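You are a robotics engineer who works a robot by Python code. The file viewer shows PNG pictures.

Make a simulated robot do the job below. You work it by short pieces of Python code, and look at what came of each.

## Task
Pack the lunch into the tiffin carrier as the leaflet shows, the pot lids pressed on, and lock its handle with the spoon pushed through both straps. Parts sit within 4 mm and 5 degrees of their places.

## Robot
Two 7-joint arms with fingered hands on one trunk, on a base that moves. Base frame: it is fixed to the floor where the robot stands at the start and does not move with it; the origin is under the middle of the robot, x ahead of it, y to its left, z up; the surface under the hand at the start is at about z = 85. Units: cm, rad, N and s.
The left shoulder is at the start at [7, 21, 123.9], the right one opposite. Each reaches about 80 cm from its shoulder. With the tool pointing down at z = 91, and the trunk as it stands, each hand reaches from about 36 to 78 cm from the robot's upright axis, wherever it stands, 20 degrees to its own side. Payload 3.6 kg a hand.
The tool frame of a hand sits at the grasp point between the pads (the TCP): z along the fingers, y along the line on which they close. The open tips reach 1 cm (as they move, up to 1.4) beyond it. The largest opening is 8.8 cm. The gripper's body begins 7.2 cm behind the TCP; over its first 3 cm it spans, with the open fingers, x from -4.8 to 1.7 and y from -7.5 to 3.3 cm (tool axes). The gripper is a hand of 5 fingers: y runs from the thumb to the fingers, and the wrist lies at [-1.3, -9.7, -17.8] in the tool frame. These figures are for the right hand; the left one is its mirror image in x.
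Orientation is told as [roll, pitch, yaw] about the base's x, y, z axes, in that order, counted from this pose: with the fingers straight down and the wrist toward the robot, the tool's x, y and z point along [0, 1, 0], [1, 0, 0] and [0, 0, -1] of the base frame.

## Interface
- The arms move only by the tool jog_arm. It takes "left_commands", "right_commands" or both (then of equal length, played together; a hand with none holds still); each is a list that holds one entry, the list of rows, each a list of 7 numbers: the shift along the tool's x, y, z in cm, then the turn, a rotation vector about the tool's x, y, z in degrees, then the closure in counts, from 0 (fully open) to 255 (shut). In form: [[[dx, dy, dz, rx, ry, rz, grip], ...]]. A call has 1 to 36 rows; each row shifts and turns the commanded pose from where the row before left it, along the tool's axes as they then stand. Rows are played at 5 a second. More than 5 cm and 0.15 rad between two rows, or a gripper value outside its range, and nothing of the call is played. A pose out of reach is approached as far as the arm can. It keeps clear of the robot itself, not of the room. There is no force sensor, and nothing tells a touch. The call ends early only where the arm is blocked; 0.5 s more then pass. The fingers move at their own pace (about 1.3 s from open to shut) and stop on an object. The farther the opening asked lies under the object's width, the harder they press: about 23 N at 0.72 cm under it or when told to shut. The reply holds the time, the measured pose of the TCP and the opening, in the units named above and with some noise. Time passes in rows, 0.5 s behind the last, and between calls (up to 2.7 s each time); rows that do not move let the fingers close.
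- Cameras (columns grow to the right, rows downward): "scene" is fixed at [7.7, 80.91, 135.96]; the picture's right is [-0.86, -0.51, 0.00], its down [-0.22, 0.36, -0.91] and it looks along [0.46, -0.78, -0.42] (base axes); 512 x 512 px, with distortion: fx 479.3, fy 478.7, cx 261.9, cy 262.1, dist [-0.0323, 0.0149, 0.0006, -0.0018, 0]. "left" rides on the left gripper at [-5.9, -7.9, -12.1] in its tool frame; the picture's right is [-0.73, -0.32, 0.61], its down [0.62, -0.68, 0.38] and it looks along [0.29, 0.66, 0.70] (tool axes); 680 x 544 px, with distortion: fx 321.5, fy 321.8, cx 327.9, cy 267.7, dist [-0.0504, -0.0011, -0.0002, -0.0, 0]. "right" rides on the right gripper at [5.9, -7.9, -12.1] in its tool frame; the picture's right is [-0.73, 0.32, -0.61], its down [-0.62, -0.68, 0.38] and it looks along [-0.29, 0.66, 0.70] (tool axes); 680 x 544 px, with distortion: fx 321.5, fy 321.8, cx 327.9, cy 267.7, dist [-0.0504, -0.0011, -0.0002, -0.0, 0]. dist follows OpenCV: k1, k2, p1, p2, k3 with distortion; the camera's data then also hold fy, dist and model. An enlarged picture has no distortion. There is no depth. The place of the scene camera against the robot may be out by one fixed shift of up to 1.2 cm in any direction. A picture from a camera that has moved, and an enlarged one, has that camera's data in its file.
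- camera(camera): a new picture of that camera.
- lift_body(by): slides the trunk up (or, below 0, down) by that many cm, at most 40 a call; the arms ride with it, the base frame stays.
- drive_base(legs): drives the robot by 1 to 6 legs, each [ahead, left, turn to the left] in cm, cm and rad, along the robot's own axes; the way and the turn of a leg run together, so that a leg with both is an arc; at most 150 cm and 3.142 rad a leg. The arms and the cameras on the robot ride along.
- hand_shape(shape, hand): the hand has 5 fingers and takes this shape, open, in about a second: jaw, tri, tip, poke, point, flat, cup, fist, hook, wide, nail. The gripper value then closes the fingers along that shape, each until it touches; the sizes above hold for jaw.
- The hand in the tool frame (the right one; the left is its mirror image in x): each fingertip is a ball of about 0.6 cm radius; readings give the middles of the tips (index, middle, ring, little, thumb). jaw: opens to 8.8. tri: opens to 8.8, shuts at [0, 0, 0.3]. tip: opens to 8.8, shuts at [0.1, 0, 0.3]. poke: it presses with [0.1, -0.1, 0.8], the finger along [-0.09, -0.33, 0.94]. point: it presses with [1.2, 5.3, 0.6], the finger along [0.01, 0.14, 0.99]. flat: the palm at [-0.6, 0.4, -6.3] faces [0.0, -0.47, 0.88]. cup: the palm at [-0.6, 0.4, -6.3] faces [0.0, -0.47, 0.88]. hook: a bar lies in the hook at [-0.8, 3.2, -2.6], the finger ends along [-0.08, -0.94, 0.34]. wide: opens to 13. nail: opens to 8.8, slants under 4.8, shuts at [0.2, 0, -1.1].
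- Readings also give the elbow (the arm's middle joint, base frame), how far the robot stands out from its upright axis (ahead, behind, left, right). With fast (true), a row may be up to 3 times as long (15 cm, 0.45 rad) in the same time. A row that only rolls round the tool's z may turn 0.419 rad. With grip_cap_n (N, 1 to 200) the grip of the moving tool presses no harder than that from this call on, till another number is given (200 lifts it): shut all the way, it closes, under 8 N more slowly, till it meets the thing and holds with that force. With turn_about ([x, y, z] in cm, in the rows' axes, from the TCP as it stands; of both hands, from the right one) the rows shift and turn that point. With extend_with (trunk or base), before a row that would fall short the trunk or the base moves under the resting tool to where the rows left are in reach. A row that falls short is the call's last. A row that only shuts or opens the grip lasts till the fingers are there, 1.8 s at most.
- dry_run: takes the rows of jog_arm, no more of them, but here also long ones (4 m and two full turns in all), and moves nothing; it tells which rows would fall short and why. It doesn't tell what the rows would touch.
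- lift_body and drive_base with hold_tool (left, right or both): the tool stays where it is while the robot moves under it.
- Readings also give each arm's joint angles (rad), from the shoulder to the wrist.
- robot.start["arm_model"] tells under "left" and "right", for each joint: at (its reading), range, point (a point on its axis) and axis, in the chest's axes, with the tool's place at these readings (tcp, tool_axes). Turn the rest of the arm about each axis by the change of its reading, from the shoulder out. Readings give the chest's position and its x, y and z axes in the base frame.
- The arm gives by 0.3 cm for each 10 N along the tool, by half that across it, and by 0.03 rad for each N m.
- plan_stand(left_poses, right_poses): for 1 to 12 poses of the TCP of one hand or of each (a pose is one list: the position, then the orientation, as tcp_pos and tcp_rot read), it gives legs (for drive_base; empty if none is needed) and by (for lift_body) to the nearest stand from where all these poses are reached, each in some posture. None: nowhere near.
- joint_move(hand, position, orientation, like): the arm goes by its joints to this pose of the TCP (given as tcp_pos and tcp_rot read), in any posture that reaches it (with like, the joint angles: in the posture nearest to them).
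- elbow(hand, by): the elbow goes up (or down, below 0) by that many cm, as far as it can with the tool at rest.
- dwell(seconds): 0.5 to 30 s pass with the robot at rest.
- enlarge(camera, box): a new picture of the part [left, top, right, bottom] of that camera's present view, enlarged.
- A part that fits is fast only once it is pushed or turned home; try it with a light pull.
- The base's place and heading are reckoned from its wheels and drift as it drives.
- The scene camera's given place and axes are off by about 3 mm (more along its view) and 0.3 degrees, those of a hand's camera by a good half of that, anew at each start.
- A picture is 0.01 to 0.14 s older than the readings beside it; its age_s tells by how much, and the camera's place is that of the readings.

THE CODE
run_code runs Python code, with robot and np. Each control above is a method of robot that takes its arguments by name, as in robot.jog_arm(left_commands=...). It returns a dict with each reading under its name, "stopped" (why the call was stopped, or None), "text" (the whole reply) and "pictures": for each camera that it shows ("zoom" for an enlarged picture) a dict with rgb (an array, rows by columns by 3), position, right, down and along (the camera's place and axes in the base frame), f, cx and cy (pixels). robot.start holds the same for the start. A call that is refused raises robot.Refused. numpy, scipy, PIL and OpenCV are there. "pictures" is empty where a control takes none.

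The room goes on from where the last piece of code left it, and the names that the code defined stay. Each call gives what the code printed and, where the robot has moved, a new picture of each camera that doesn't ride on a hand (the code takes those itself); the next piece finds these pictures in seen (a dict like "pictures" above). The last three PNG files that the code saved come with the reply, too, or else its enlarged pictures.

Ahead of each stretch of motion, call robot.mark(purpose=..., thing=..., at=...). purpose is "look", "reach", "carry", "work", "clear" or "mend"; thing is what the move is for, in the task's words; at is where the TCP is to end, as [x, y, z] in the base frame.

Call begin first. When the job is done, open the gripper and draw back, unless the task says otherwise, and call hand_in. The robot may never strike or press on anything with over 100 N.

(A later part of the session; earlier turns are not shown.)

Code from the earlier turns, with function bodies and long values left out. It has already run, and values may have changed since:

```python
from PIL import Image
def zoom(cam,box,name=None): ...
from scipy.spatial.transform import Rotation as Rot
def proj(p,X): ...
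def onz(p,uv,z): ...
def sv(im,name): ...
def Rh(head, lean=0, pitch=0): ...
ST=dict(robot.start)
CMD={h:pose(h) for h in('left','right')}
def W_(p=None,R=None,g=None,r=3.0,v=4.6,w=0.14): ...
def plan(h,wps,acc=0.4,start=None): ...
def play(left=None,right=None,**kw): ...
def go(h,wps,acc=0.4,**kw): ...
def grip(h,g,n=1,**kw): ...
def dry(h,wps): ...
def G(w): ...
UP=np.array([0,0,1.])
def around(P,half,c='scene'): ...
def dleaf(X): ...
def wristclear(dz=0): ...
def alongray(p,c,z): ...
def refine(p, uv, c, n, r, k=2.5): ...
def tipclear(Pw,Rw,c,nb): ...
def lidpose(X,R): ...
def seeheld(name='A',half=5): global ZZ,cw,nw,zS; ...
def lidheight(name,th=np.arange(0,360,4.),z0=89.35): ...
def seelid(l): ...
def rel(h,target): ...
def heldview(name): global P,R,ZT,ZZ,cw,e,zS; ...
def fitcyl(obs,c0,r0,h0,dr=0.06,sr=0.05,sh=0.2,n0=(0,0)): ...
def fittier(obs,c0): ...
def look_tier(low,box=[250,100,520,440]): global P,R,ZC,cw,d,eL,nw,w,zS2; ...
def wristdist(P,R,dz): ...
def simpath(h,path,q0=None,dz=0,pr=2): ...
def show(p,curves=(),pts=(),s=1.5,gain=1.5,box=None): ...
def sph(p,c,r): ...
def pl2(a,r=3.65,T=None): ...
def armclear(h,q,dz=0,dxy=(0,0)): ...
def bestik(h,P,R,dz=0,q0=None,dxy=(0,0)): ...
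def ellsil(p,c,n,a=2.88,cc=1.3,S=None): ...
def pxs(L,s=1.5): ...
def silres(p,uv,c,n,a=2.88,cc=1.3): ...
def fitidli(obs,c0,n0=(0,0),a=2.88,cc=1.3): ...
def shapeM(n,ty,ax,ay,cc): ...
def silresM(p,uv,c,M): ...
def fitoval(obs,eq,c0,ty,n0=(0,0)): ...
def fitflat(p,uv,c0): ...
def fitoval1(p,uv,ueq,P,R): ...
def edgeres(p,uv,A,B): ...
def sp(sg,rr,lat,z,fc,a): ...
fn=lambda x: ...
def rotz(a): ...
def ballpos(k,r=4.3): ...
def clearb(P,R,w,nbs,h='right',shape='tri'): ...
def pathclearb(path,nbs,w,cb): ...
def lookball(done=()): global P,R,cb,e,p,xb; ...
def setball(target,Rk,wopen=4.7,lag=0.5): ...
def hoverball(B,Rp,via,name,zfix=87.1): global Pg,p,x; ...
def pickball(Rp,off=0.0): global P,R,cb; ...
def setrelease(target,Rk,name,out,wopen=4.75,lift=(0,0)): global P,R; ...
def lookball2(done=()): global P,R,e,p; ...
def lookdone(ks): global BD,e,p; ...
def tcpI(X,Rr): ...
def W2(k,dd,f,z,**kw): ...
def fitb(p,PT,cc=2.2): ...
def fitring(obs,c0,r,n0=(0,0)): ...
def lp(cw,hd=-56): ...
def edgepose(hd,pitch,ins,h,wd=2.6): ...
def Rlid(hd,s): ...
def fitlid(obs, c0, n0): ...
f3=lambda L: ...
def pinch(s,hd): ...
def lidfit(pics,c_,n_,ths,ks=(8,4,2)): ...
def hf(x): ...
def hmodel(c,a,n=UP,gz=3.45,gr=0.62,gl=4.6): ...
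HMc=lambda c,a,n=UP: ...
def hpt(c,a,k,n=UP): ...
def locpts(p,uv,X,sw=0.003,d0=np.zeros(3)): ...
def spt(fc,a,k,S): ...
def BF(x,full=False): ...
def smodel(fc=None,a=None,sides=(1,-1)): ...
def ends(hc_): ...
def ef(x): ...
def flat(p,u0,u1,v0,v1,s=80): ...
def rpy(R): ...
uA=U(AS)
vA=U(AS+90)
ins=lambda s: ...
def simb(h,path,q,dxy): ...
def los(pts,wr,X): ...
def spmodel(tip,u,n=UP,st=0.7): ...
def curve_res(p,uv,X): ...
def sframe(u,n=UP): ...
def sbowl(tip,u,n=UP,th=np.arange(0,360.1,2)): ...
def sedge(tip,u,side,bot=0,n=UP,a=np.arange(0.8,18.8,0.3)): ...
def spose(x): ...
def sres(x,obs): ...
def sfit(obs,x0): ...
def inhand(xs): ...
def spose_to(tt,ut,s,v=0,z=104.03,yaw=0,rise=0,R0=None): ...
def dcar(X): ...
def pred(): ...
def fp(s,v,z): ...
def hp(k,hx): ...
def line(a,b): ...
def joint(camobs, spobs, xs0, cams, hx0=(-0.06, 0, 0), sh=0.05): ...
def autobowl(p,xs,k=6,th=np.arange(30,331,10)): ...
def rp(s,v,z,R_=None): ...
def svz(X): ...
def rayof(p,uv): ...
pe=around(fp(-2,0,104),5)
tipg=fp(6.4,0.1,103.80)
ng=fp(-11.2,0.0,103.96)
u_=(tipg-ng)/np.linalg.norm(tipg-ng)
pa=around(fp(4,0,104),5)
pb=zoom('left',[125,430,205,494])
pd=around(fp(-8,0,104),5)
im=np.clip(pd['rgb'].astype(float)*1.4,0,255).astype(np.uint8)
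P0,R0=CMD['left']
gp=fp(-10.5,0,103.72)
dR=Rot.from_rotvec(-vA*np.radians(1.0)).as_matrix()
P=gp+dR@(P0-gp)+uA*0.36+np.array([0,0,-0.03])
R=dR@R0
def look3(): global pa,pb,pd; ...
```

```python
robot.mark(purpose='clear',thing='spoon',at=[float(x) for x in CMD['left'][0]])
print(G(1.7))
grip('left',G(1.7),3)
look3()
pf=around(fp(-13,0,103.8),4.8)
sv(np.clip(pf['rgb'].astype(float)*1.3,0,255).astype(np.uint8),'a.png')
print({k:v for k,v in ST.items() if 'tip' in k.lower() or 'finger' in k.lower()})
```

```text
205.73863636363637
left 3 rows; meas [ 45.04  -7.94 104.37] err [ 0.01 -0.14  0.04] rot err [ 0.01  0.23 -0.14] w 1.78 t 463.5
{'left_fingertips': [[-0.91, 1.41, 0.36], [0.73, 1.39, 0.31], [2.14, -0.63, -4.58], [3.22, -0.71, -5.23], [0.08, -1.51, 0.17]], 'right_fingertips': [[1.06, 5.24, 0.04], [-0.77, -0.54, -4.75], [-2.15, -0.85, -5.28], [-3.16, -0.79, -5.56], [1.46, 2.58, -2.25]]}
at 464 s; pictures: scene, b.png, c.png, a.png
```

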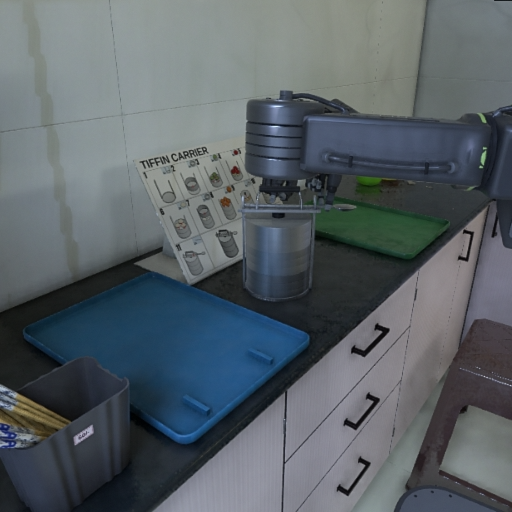

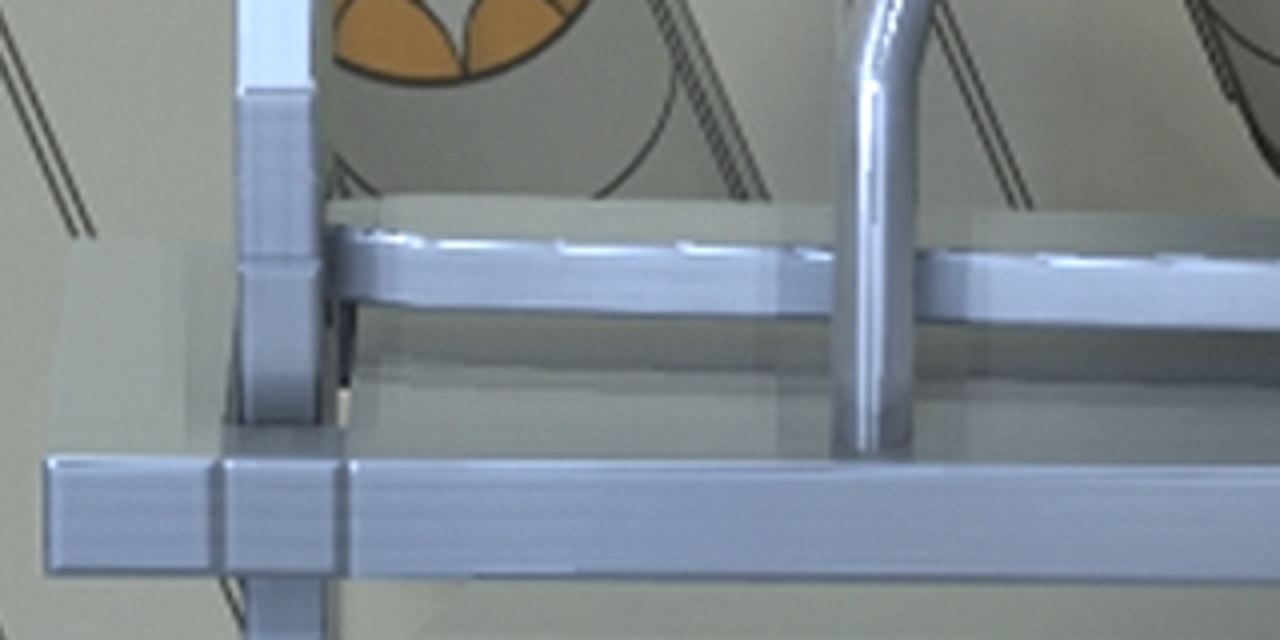

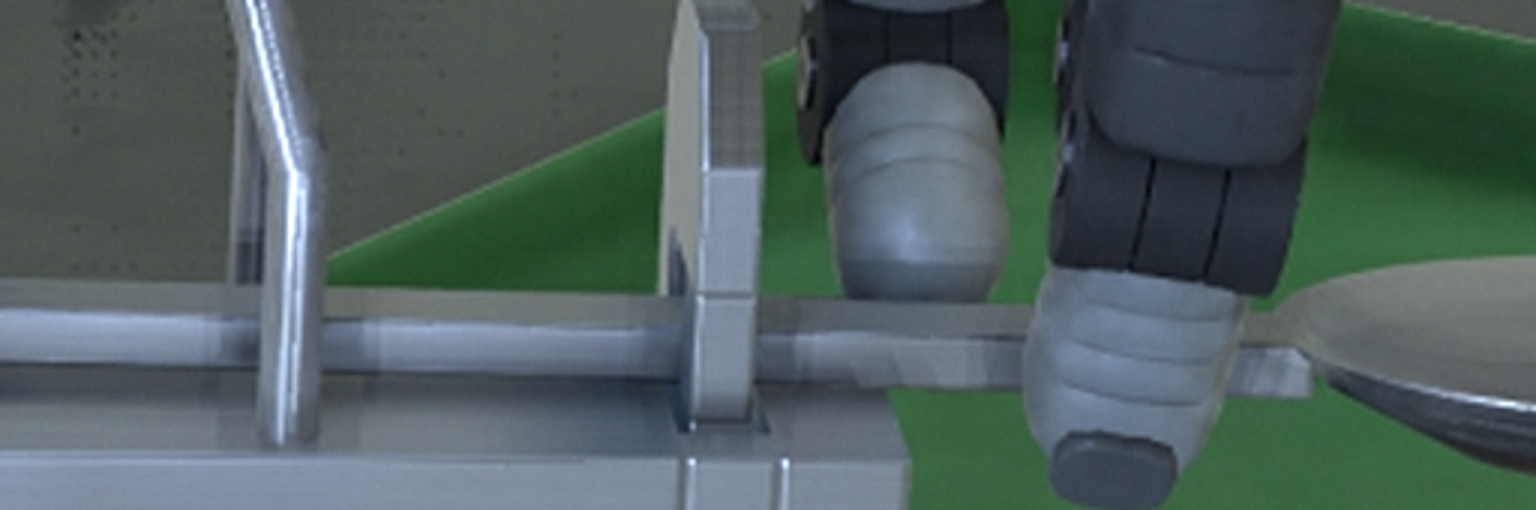

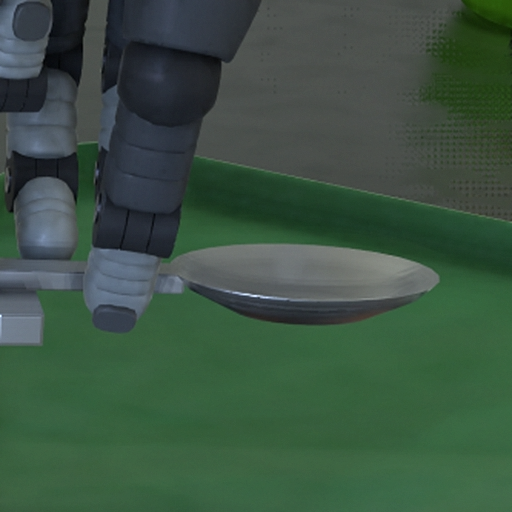

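```python
def onv(p,uv,v):
    d=rayof(p,uv); o=np.array(p['position']); t=(v-svz(o)[1])/(d@vA); return svz(o+t*d)
print('bowl end',onv(pf,(439.5,279),0.05),'bowl start',onv(pf,(170,266),0.05))
print('mid front',onv(pd,(830/3,170+200/3),-1.4),'mid back',onv(pd,(1008/3,170+215/3),-1.4),'plate end',onv(pd,(908/3,170+458/3),1.7))
print('thumb',onv(pf,(118,297),1.5), onv(pf,(115,333),1.3))
P0,R0=CMD['left']
for f in ST['left_fingertips']: print(np.round(svz(P0+R0@np.array(f)),2))
print(np.round(svz(P0),2), R0.T@uA, R0.T@vA)
```

```text
bowl end [-16.42   0.05 103.5 ] bowl start [-11.27   0.05 103.75]
mid front [ -8.49  -1.4  104.1 ] mid back [ -9.69  -1.4  103.99] plate end [ -8.7    1.7  103.33]
thumb [-10.11   1.5  103.61] [-10.12   1.3  102.83]
[-10.67  -1.56 103.92]
[ -9.04  -1.41 104.06]
[ -8.06   0.7  109.02]
[ -7.02   0.86 109.73]
[ -9.92   1.43 104.16]
[ -9.89  -0.08 104.33] [1.   0.08 0.05] [ 0.08 -1.    0.  ]
at 464 s; pictures: none, as the robot has not moved
```

```python
P0,R0=CMD['left']
w1=P0-0.5*uA+UP*1.7; w2=P0-8.35*uA+1.45*vA+UP*1.7; w3=w2-UP*2.1
wps=[W_(w1,R0,r=0.6,v=1.2),W_(w2,R0,r=1.0,v=2.5),W_(w3,R0,v=1.0)]
d=dry('left',wps); print(d if isinstance(d,str) else d)
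```

```text
8 x 1 every row is in reach
left fingertips at the last pose, as now bent (base frame): [[37.3, -12.5, 103.5], [38.5, -11.6, 103.6], [38.3, -9.3, 108.6], [39.0, -8.7, 109.3], [36.3, -9.7, 103.7]]
{'stopped': None, 'text': 'every row is in reach\nleft fingertips at the last pose, as now bent (base frame): [[37.3, -12.5, 103.5], [38.5, -11.6, 103.6], [38.3, -9.3, 108.6], [39.0, -8.7, 109.3], [36.3, -9.7, 103.7]]', 'every row is in reach': '', 'left fingertips at the last pose, as now bent (base frame)': [[37.3, -12.5, 103.5], [38.5, -11.6, 103.6], [38.3, -9.3, 108.6], [39.0, -8.7, 109.3], [36.3, -9.7, 103.7]], 'pictures': {}}
at 464 s; pictures: scene
```

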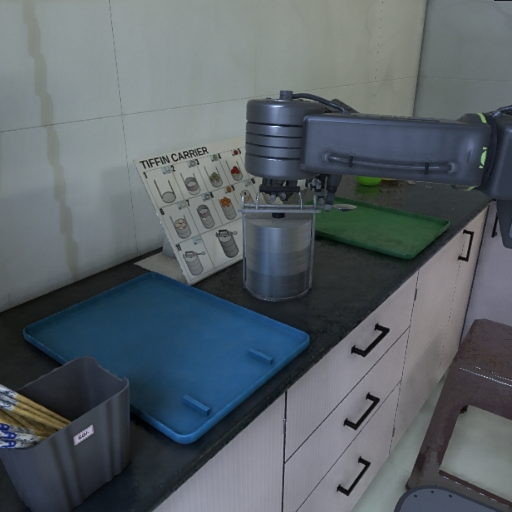

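```python
robot.mark(purpose='reach',thing="spoon's bowl end",at=[float(x) for x in w3])
go('left',wps)
pa=around(fp(4,0,104),5); pf=around(fp(-15,0,103.8),4.8); pg=zoom('left',[250,180,450,380])
im=np.clip(pa['rgb'].astype(float)*1.3,0,255).astype(np.uint8)
sv(np.array(Image.fromarray(im[200:360,10:330]).resize((1280,640),Image.BICUBIC)),'b.png')
sv(np.array(Image.fromarray(np.clip(pf['rgb'].astype(float)*1.3,0,255).astype(np.uint8)).resize((1024,1024),Image.BICUBIC)),'a.png')
sv(np.clip(pg['rgb'].astype(float)*1.8,0,255).astype(np.uint8),'c.png')
```

```text
left 8 rows; meas [ 37.11 -10.95 103.92] err [-0.01 -0.09 -0.01] rot err [-0.    0.15 -0.2 ] w 1.84 t 465.6
at 466 s; pictures: scene, b.png, a.png, c.png
```

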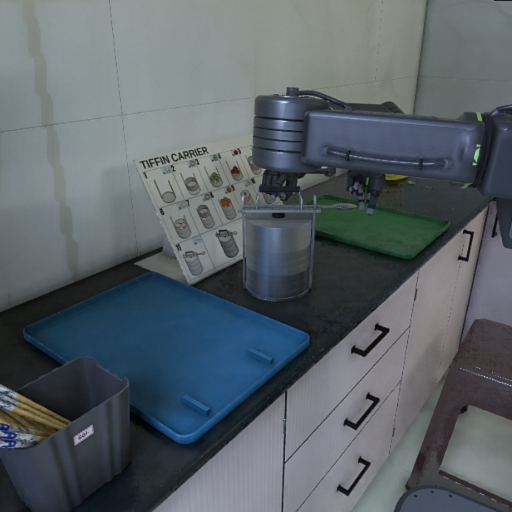

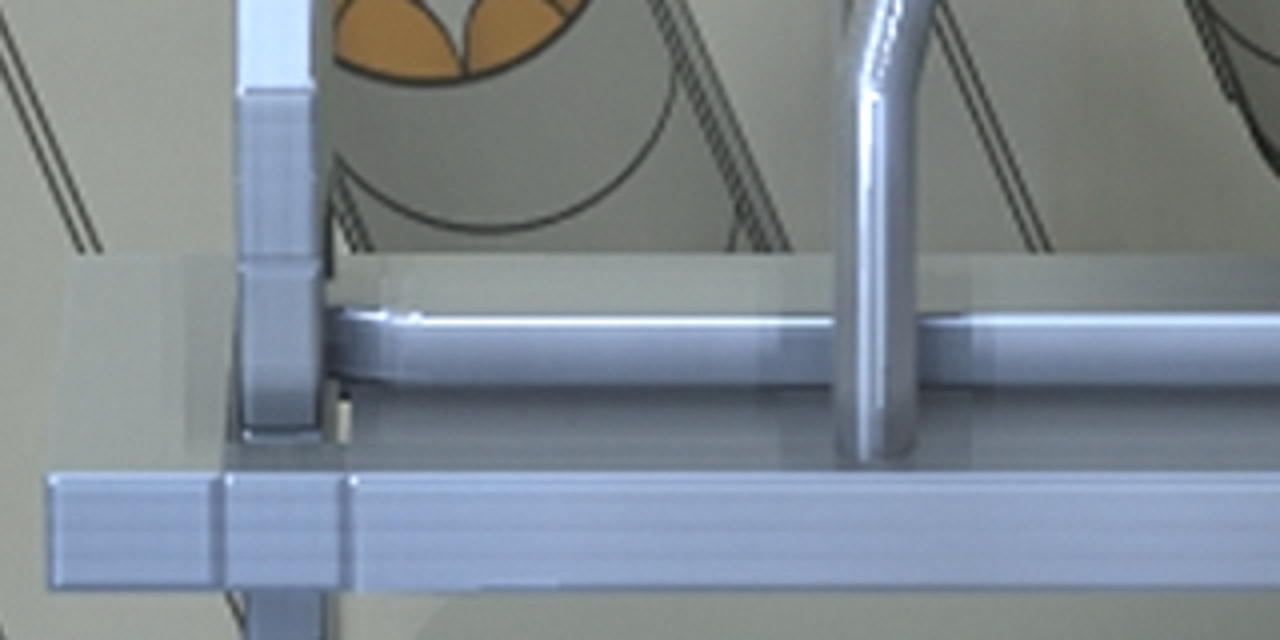

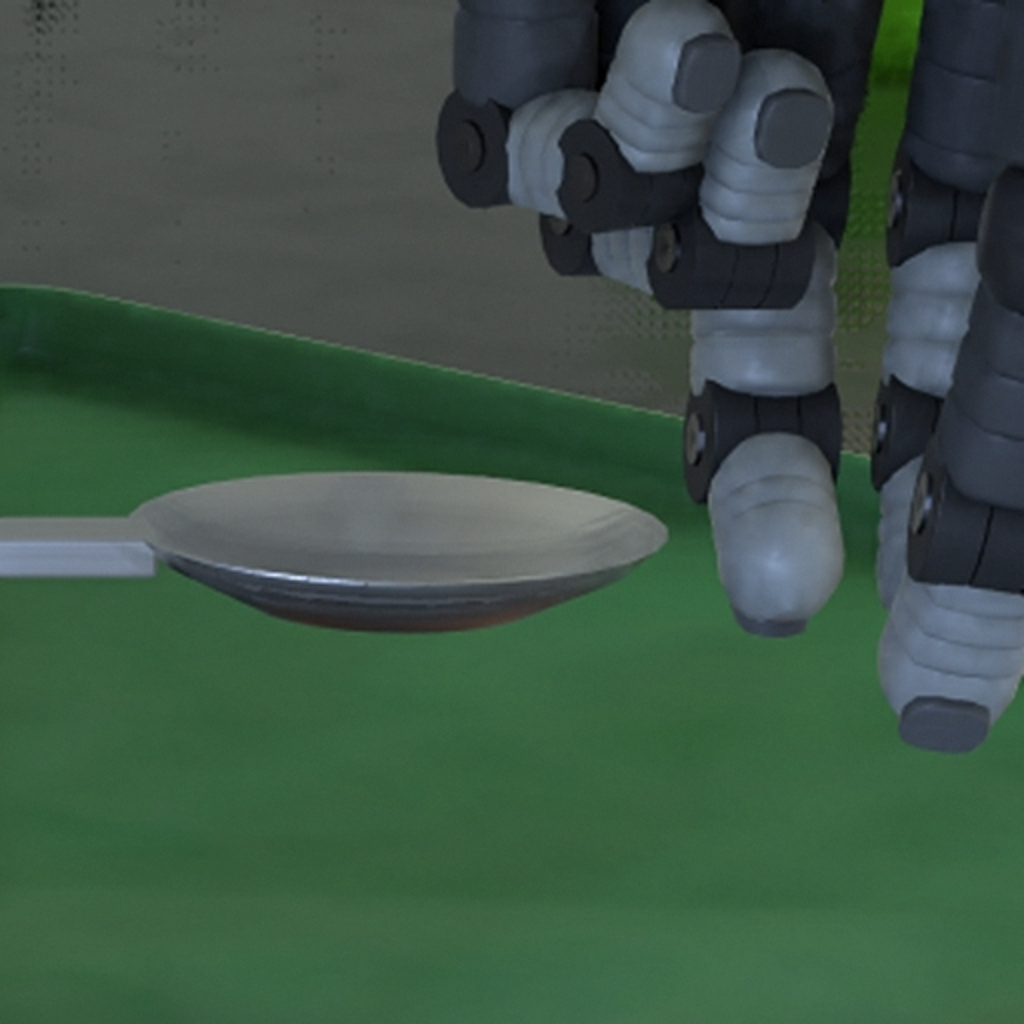

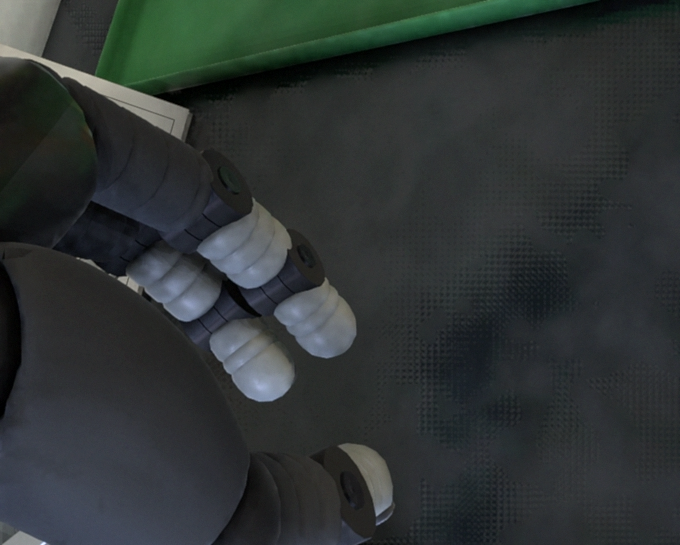

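```python
be=onv(pf,(668/2,535/2),-0.05); ff=onv(pf,(714/2,535/2),0.0)
print(be,ff, svz(onz(pf,(668/2,535/2),103.8)))
ds=(-14.62-ff[0]); print(ds)
assert 1.8<ds<2.7
P0,R0=CMD['left']; P=P0+uA*ds
robot.mark(purpose='work',thing='spoon through the straps',at=[float(x) for x in P])
go('left',[W_(P,R0,v=0.35)])
def look4():
    global pa,pf,pd
    pa=around(fp(6.5,0,104),5); pf=around(fp(-11.5,0,103.8),4.8)
    sv(np.array(Image.fromarray(np.clip(pa['rgb'].astype(float)*1.3,0,255).astype(np.uint8)).resize((1024,1024),Image.BICUBIC)),'b.png')
    sv(np.array(Image.fromarray(np.clip(pf['rgb'].astype(float)*1.3,0,255).astype(np.uint8)).resize((1024,1024),Image.BICUBIC)),'a.png')
look4()
```

```text
[-16.43  -0.05 103.7 ] [-16.86   0.   103.72] [-16.36   0.25 103.8 ]
2.2352675912039874
left 7 rows; meas [ 39.26  -9.82 103.96] err [ 0.22 -0.11  0.03] rot err [-0.07  0.25 -0.25] w 1.84 t 467.3
at 467 s; pictures: scene, b.png, a.png
```

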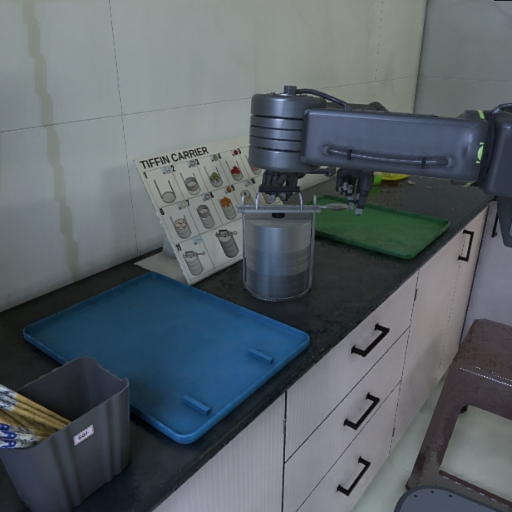

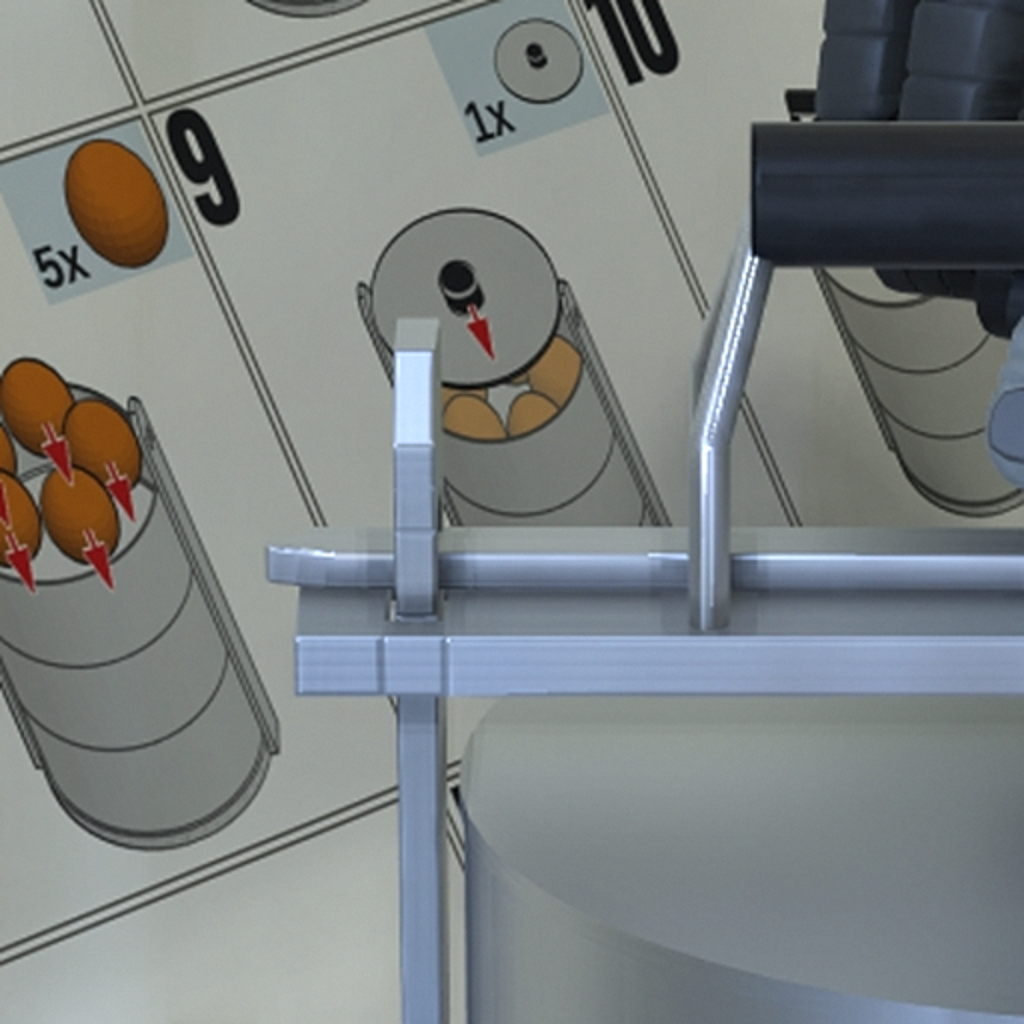

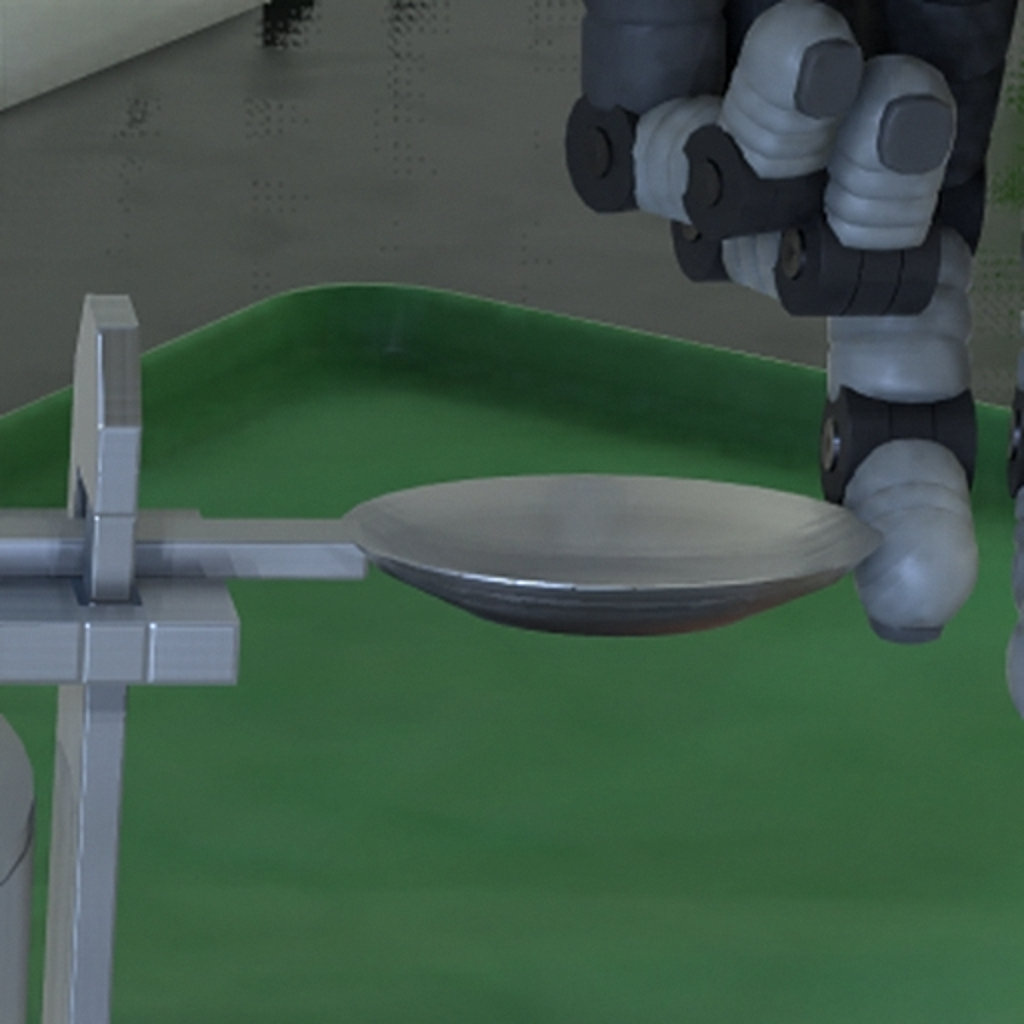

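```python
print('tip',onv(pa,(268/2,565/2),0.2))
print('far strap',onv(pa,(397/2,570/2),0.9),onv(pa,(433/2,570/2),0.9),'plate end',onv(pa,(297/2,637/2),1.7))
print('near strap',onv(pf,(92/2,555/2),0.9),onv(pf,(133/2,555/2),0.9),'plate end',onv(pf,(239/2,624/2),1.7))
print('bowl',onv(pf,(340/2,520/2),0.1),onv(pf,(882/2,538/2),0.25))
print('shaft',svz(onz(pf,(280/2,578/2),103.40)),svz(onz(pa,(560/2,590/2),103.40)), 'plate edge',svz(onz(pf,(200/2,623/2),103.40)),svz(onz(pa,(560/2,636/2),103.40)))
lf=around(np.array([60,12,95.]),10) if False else None
p11=zoom('scene',[178,236,214,284]); p12=zoom('scene',[210,222,246,268])
sv(np.hstack([np.clip(p11['rgb'].astype(float)*1.4,0,255).astype(np.uint8)[:, :], np.clip(p12['rgb'].astype(float)*1.4,0,255).astype(np.uint8)[:p11['rgb'].shape[0]]]) if p11['rgb'].shape[0]==p12['rgb'].shape[0] else p12['rgb'],'a.png')
```

```text
tip [  9.     0.2  103.61]
far strap [  7.7    0.9  103.79] [  7.35   0.9  103.79] plate end [  8.66   1.7  103.37]
near strap [ -7.35   0.9  103.79] [ -7.74   0.9  103.79] plate end [ -8.67   1.7  103.38]
bowl [ -9.78   0.1  103.88] [-14.92   0.25 103.76]
shaft [ -9.2   0.4 103.4] [  6.12   0.33 103.4 ] plate edge [ -8.3    1.73 103.4 ] [  6.09   1.74 103.4 ]
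at 467 s; pictures: a.png
```

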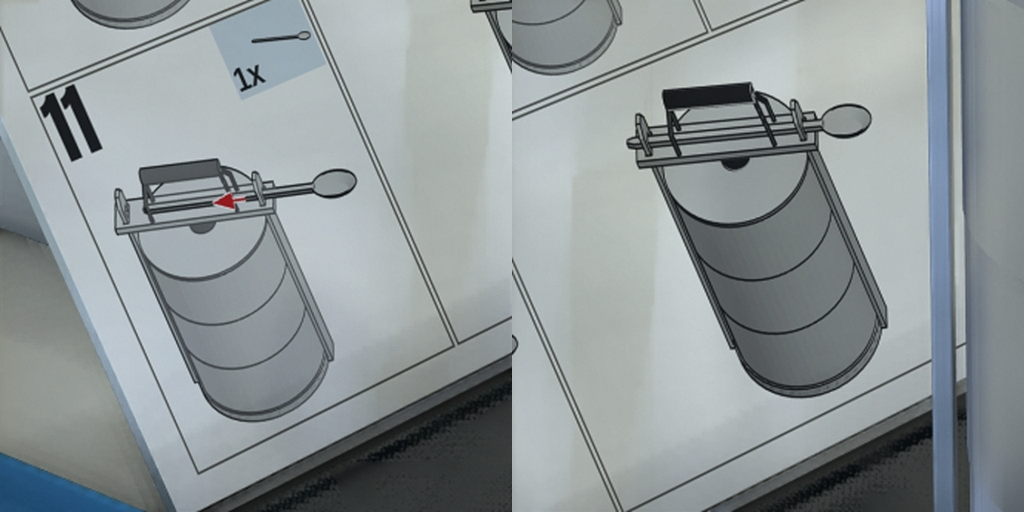

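```python
P0,R0=CMD['left']; P=P0+uA*0.39
robot.mark(purpose='work',thing='spoon through the straps',at=[float(x) for x in P])
go('left',[W_(P,R0,v=0.2)])
look4()
```

```text
left 2 rows; meas [ 39.27  -9.56 103.84] err [-0.1  -0.05 -0.09] rot err [-0.07  0.25 -0.25] w 1.84 t 468.1
at 468 s; pictures: scene, b.png, a.png
```

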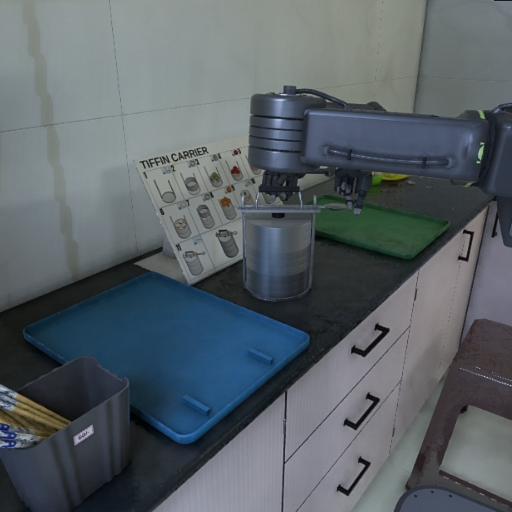

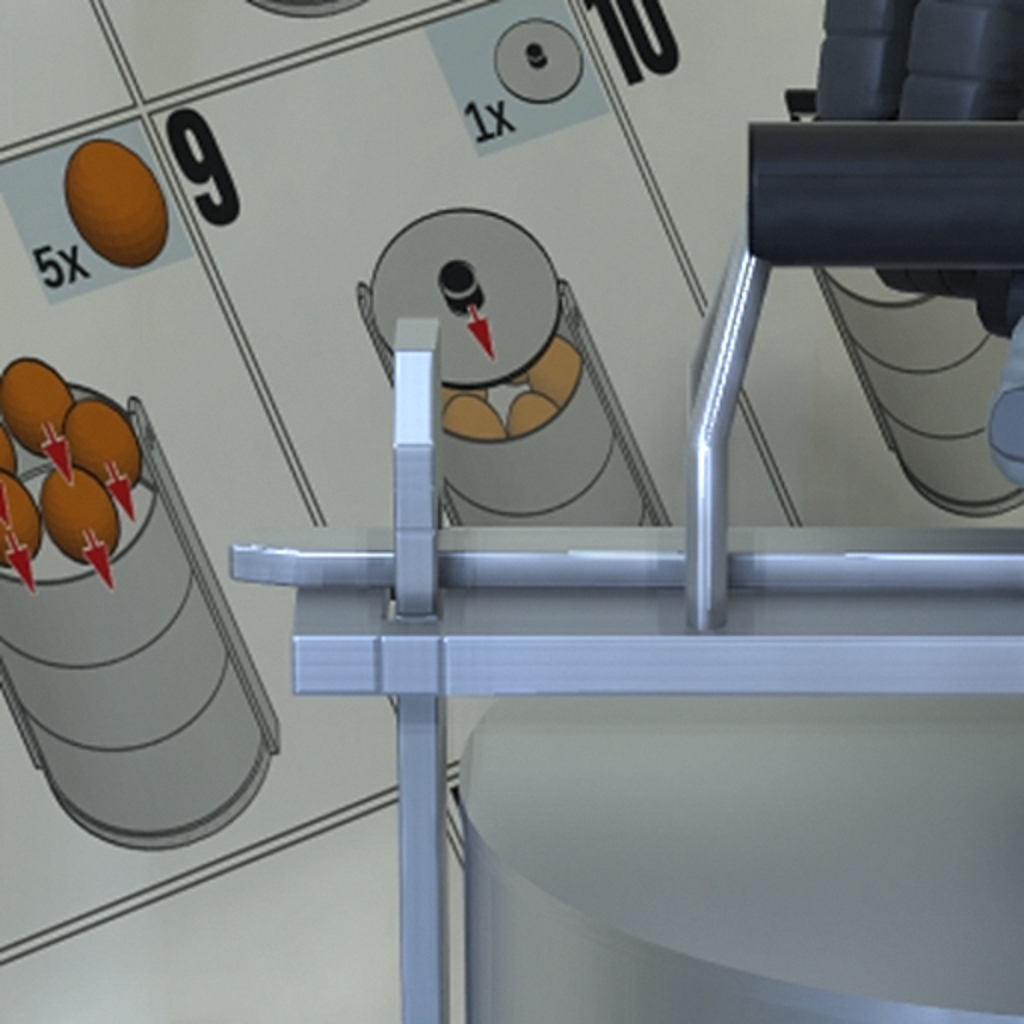

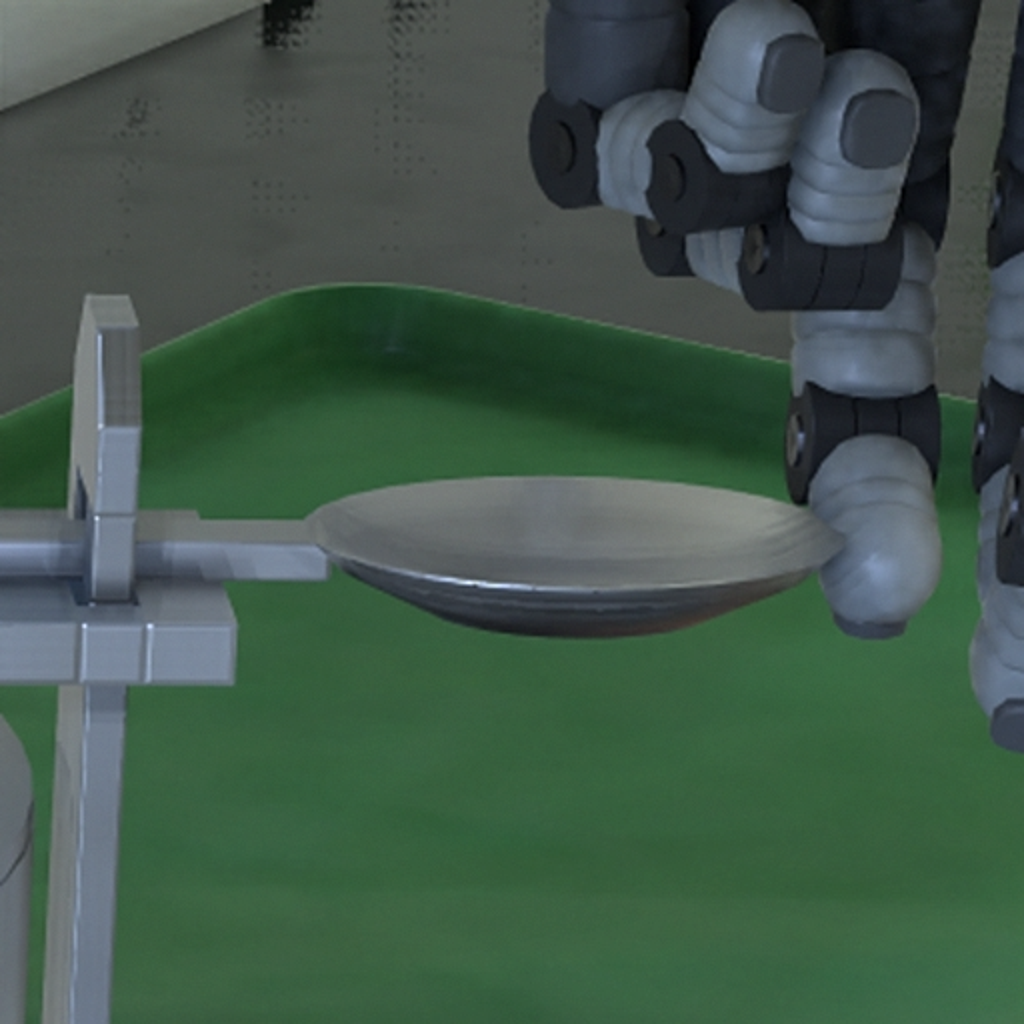

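```python
print('tip',onv(pa,(231/2,563/2),0.15),'bowl',onv(pf,(303/2,520/2),0.1),onv(pf,(846/2,541/2),0.25))
PL,RL=CMD['left']; PR,RR=CMD['right']
wl=[W_(PL-uA*3.5+UP*0.3,RL,r=1.5,v=1.5),W_(PL-uA*5.5+UP*8,RL,g=0,r=3),W_(np.array([33.,4.,116.]),Rh(-35),g=0)]
wr=[W_(PR-vA*4+UP*0.2,RR,r=1.5,v=1.5),W_(np.array([57.,-18.,104.]),RR,g=60,r=3),W_(np.array([52.,-29.,111.]),Rh(75,0,25),g=0)]
a=dry('left',wl); b=dry('right',wr)
for h,w in (('left',wl),('right',wr)):
    r_=plan(h,w); print(h,type(r_),len(r_))
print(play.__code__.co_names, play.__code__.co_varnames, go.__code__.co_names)
```

```text
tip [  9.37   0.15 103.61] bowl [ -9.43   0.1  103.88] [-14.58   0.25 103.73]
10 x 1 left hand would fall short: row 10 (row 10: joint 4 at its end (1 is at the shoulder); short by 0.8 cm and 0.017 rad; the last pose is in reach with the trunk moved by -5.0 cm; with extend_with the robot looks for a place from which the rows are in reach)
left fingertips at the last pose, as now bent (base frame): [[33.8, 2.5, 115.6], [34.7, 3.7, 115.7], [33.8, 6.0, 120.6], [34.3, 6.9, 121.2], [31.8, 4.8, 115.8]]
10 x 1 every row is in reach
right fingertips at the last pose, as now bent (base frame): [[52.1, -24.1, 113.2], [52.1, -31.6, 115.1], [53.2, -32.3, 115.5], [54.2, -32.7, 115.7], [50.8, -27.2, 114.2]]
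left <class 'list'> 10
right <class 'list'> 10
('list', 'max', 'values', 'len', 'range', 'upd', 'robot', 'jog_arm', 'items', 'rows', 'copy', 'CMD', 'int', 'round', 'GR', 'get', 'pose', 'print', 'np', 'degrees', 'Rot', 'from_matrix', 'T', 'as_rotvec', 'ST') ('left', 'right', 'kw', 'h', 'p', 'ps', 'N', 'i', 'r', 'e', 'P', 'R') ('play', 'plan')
at 468 s; pictures: scene
```

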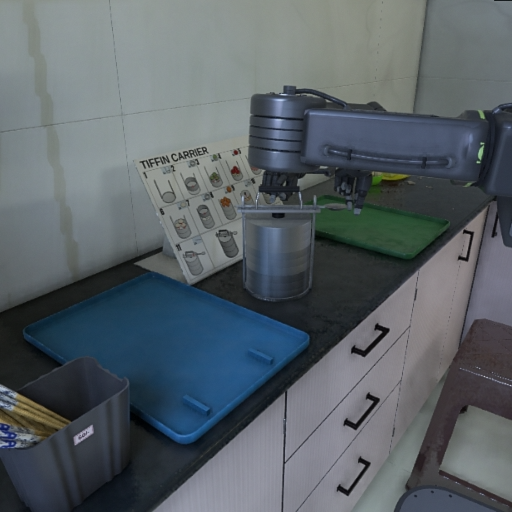

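```python
wl=[W_(PL-uA*3.5+UP*0.3,RL,r=1.5,v=1.5),W_(PL-uA*4.5+UP*7,RL,g=100,r=3),W_(np.array([35.5,-3.,116.]),Rh(-48),g=0)]
a=dry('left',wl)
assert 'every row is in reach' in a['text']
robot.mark(purpose='clear',thing='tiffin carrier',at=[35.5,-3.,116.])
play(left=plan('left',wl),right=plan('right',wr))
look4()
pw=around(fp(-2,0,97),15)
sv(np.array(Image.fromarray(np.clip(pw['rgb'].astype(float)*1.4,0,255).astype(np.uint8)).resize((1024,1024),Image.BICUBIC)),'c.png')
print(ST['left_fingertips'],ST['right_fingertips'])
```

```text
8 x 1 every row is in reach
left fingertips at the last pose, as now bent (base frame): [[35.9, -4.6, 115.6], [37.1, -3.7, 115.7], [36.7, -1.2, 120.6], [37.4, -0.5, 121.2], [34.5, -2.0, 115.8]]
left 10 rows; meas [ 35.41  -2.92 115.94] err [-0.09  0.08 -0.06] rot err [ 0.14  0.28 -0.13] w 8.02 t 470.6
right 10 rows; meas [ 51.83 -28.92 111.01] err [-0.17  0.08  0.01] rot err [0.46 0.25 0.06] w 8.08 t 470.6
[[-0.85, 4.95, 0.26], [0.72, 4.89, 0.34], [2.14, -0.63, -4.58], [3.22, -0.71, -5.23], [-0.01, -5.06, 0.12]] [[1.06, 5.24, 0.04], [-0.77, -0.54, -4.75], [-2.15, -0.85, -5.28], [-3.16, -0.79, -5.56], [1.46, 2.58, -2.25]]
at 476 s; pictures: scene, b.png, a.png, c.png
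```

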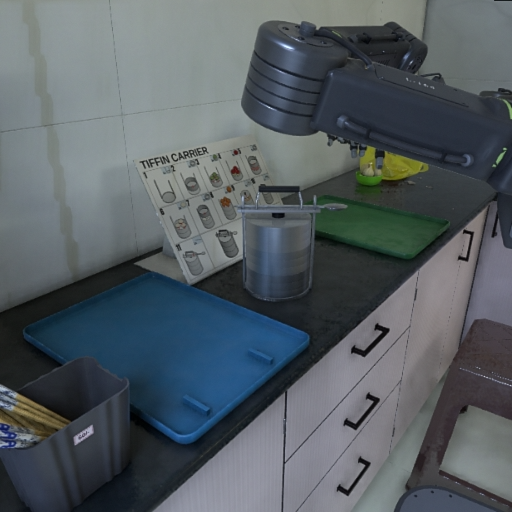

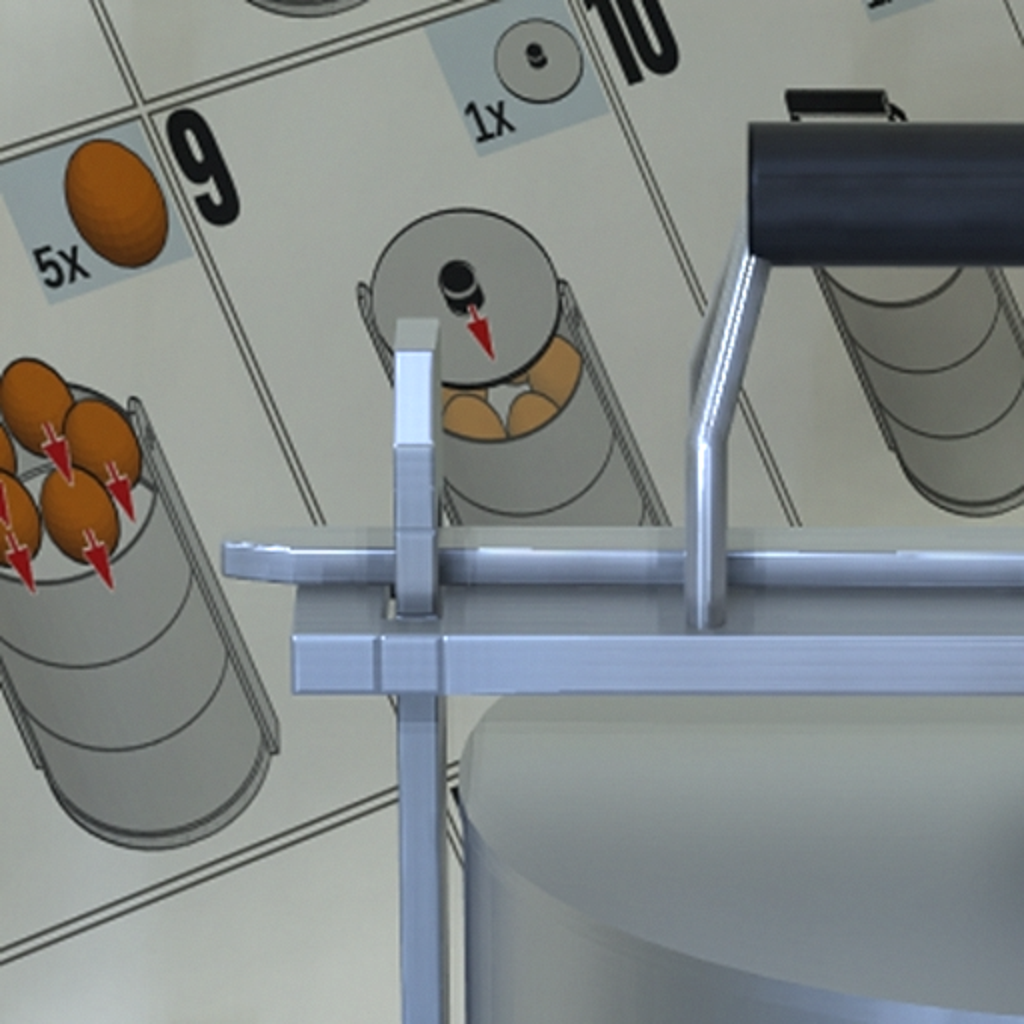

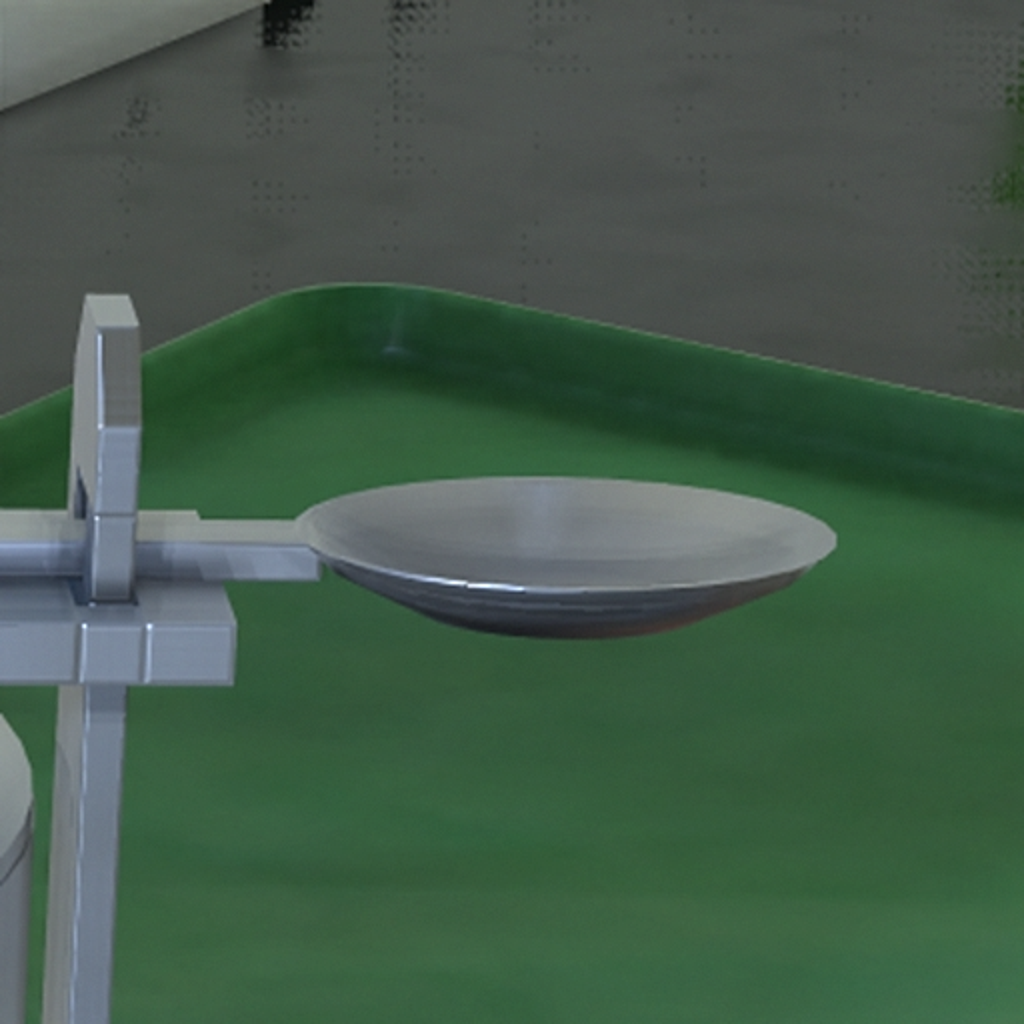

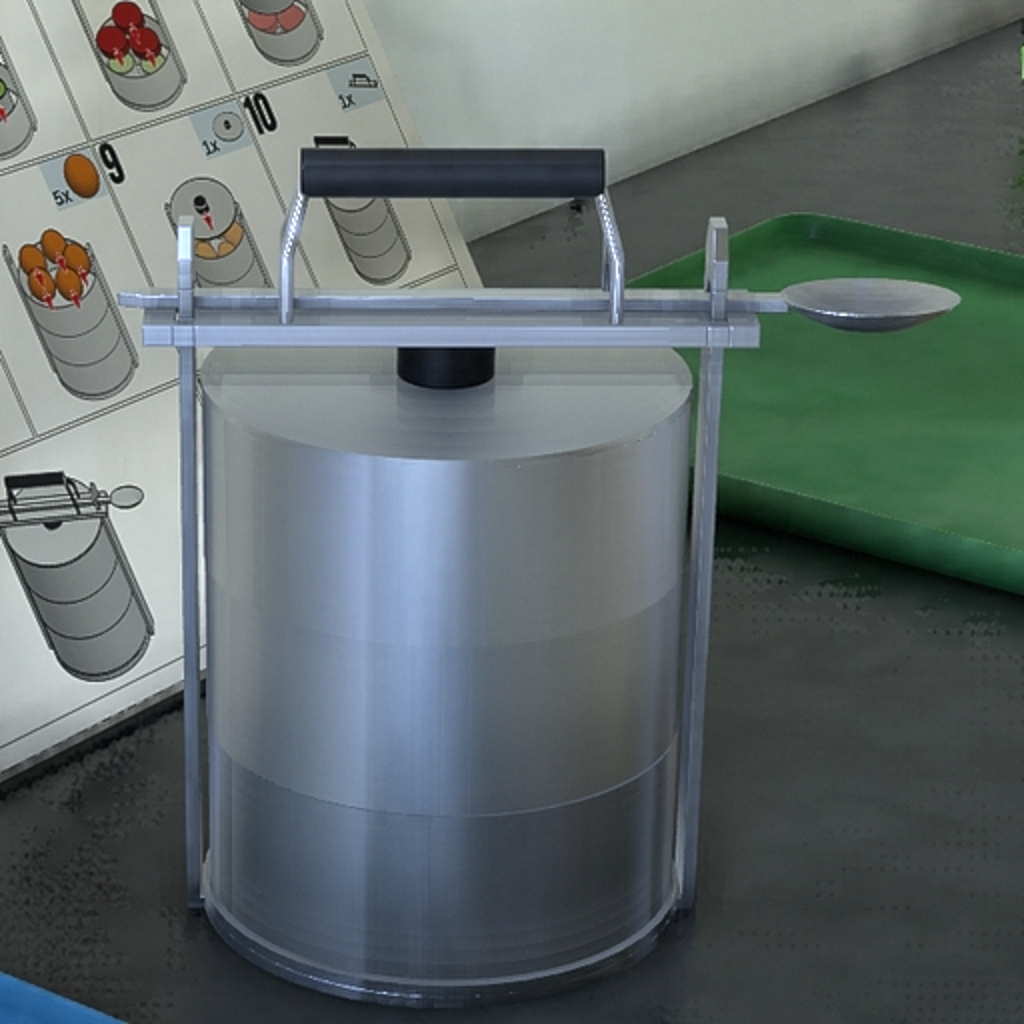

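Request:
hand_in()

```text
Handed in.
```

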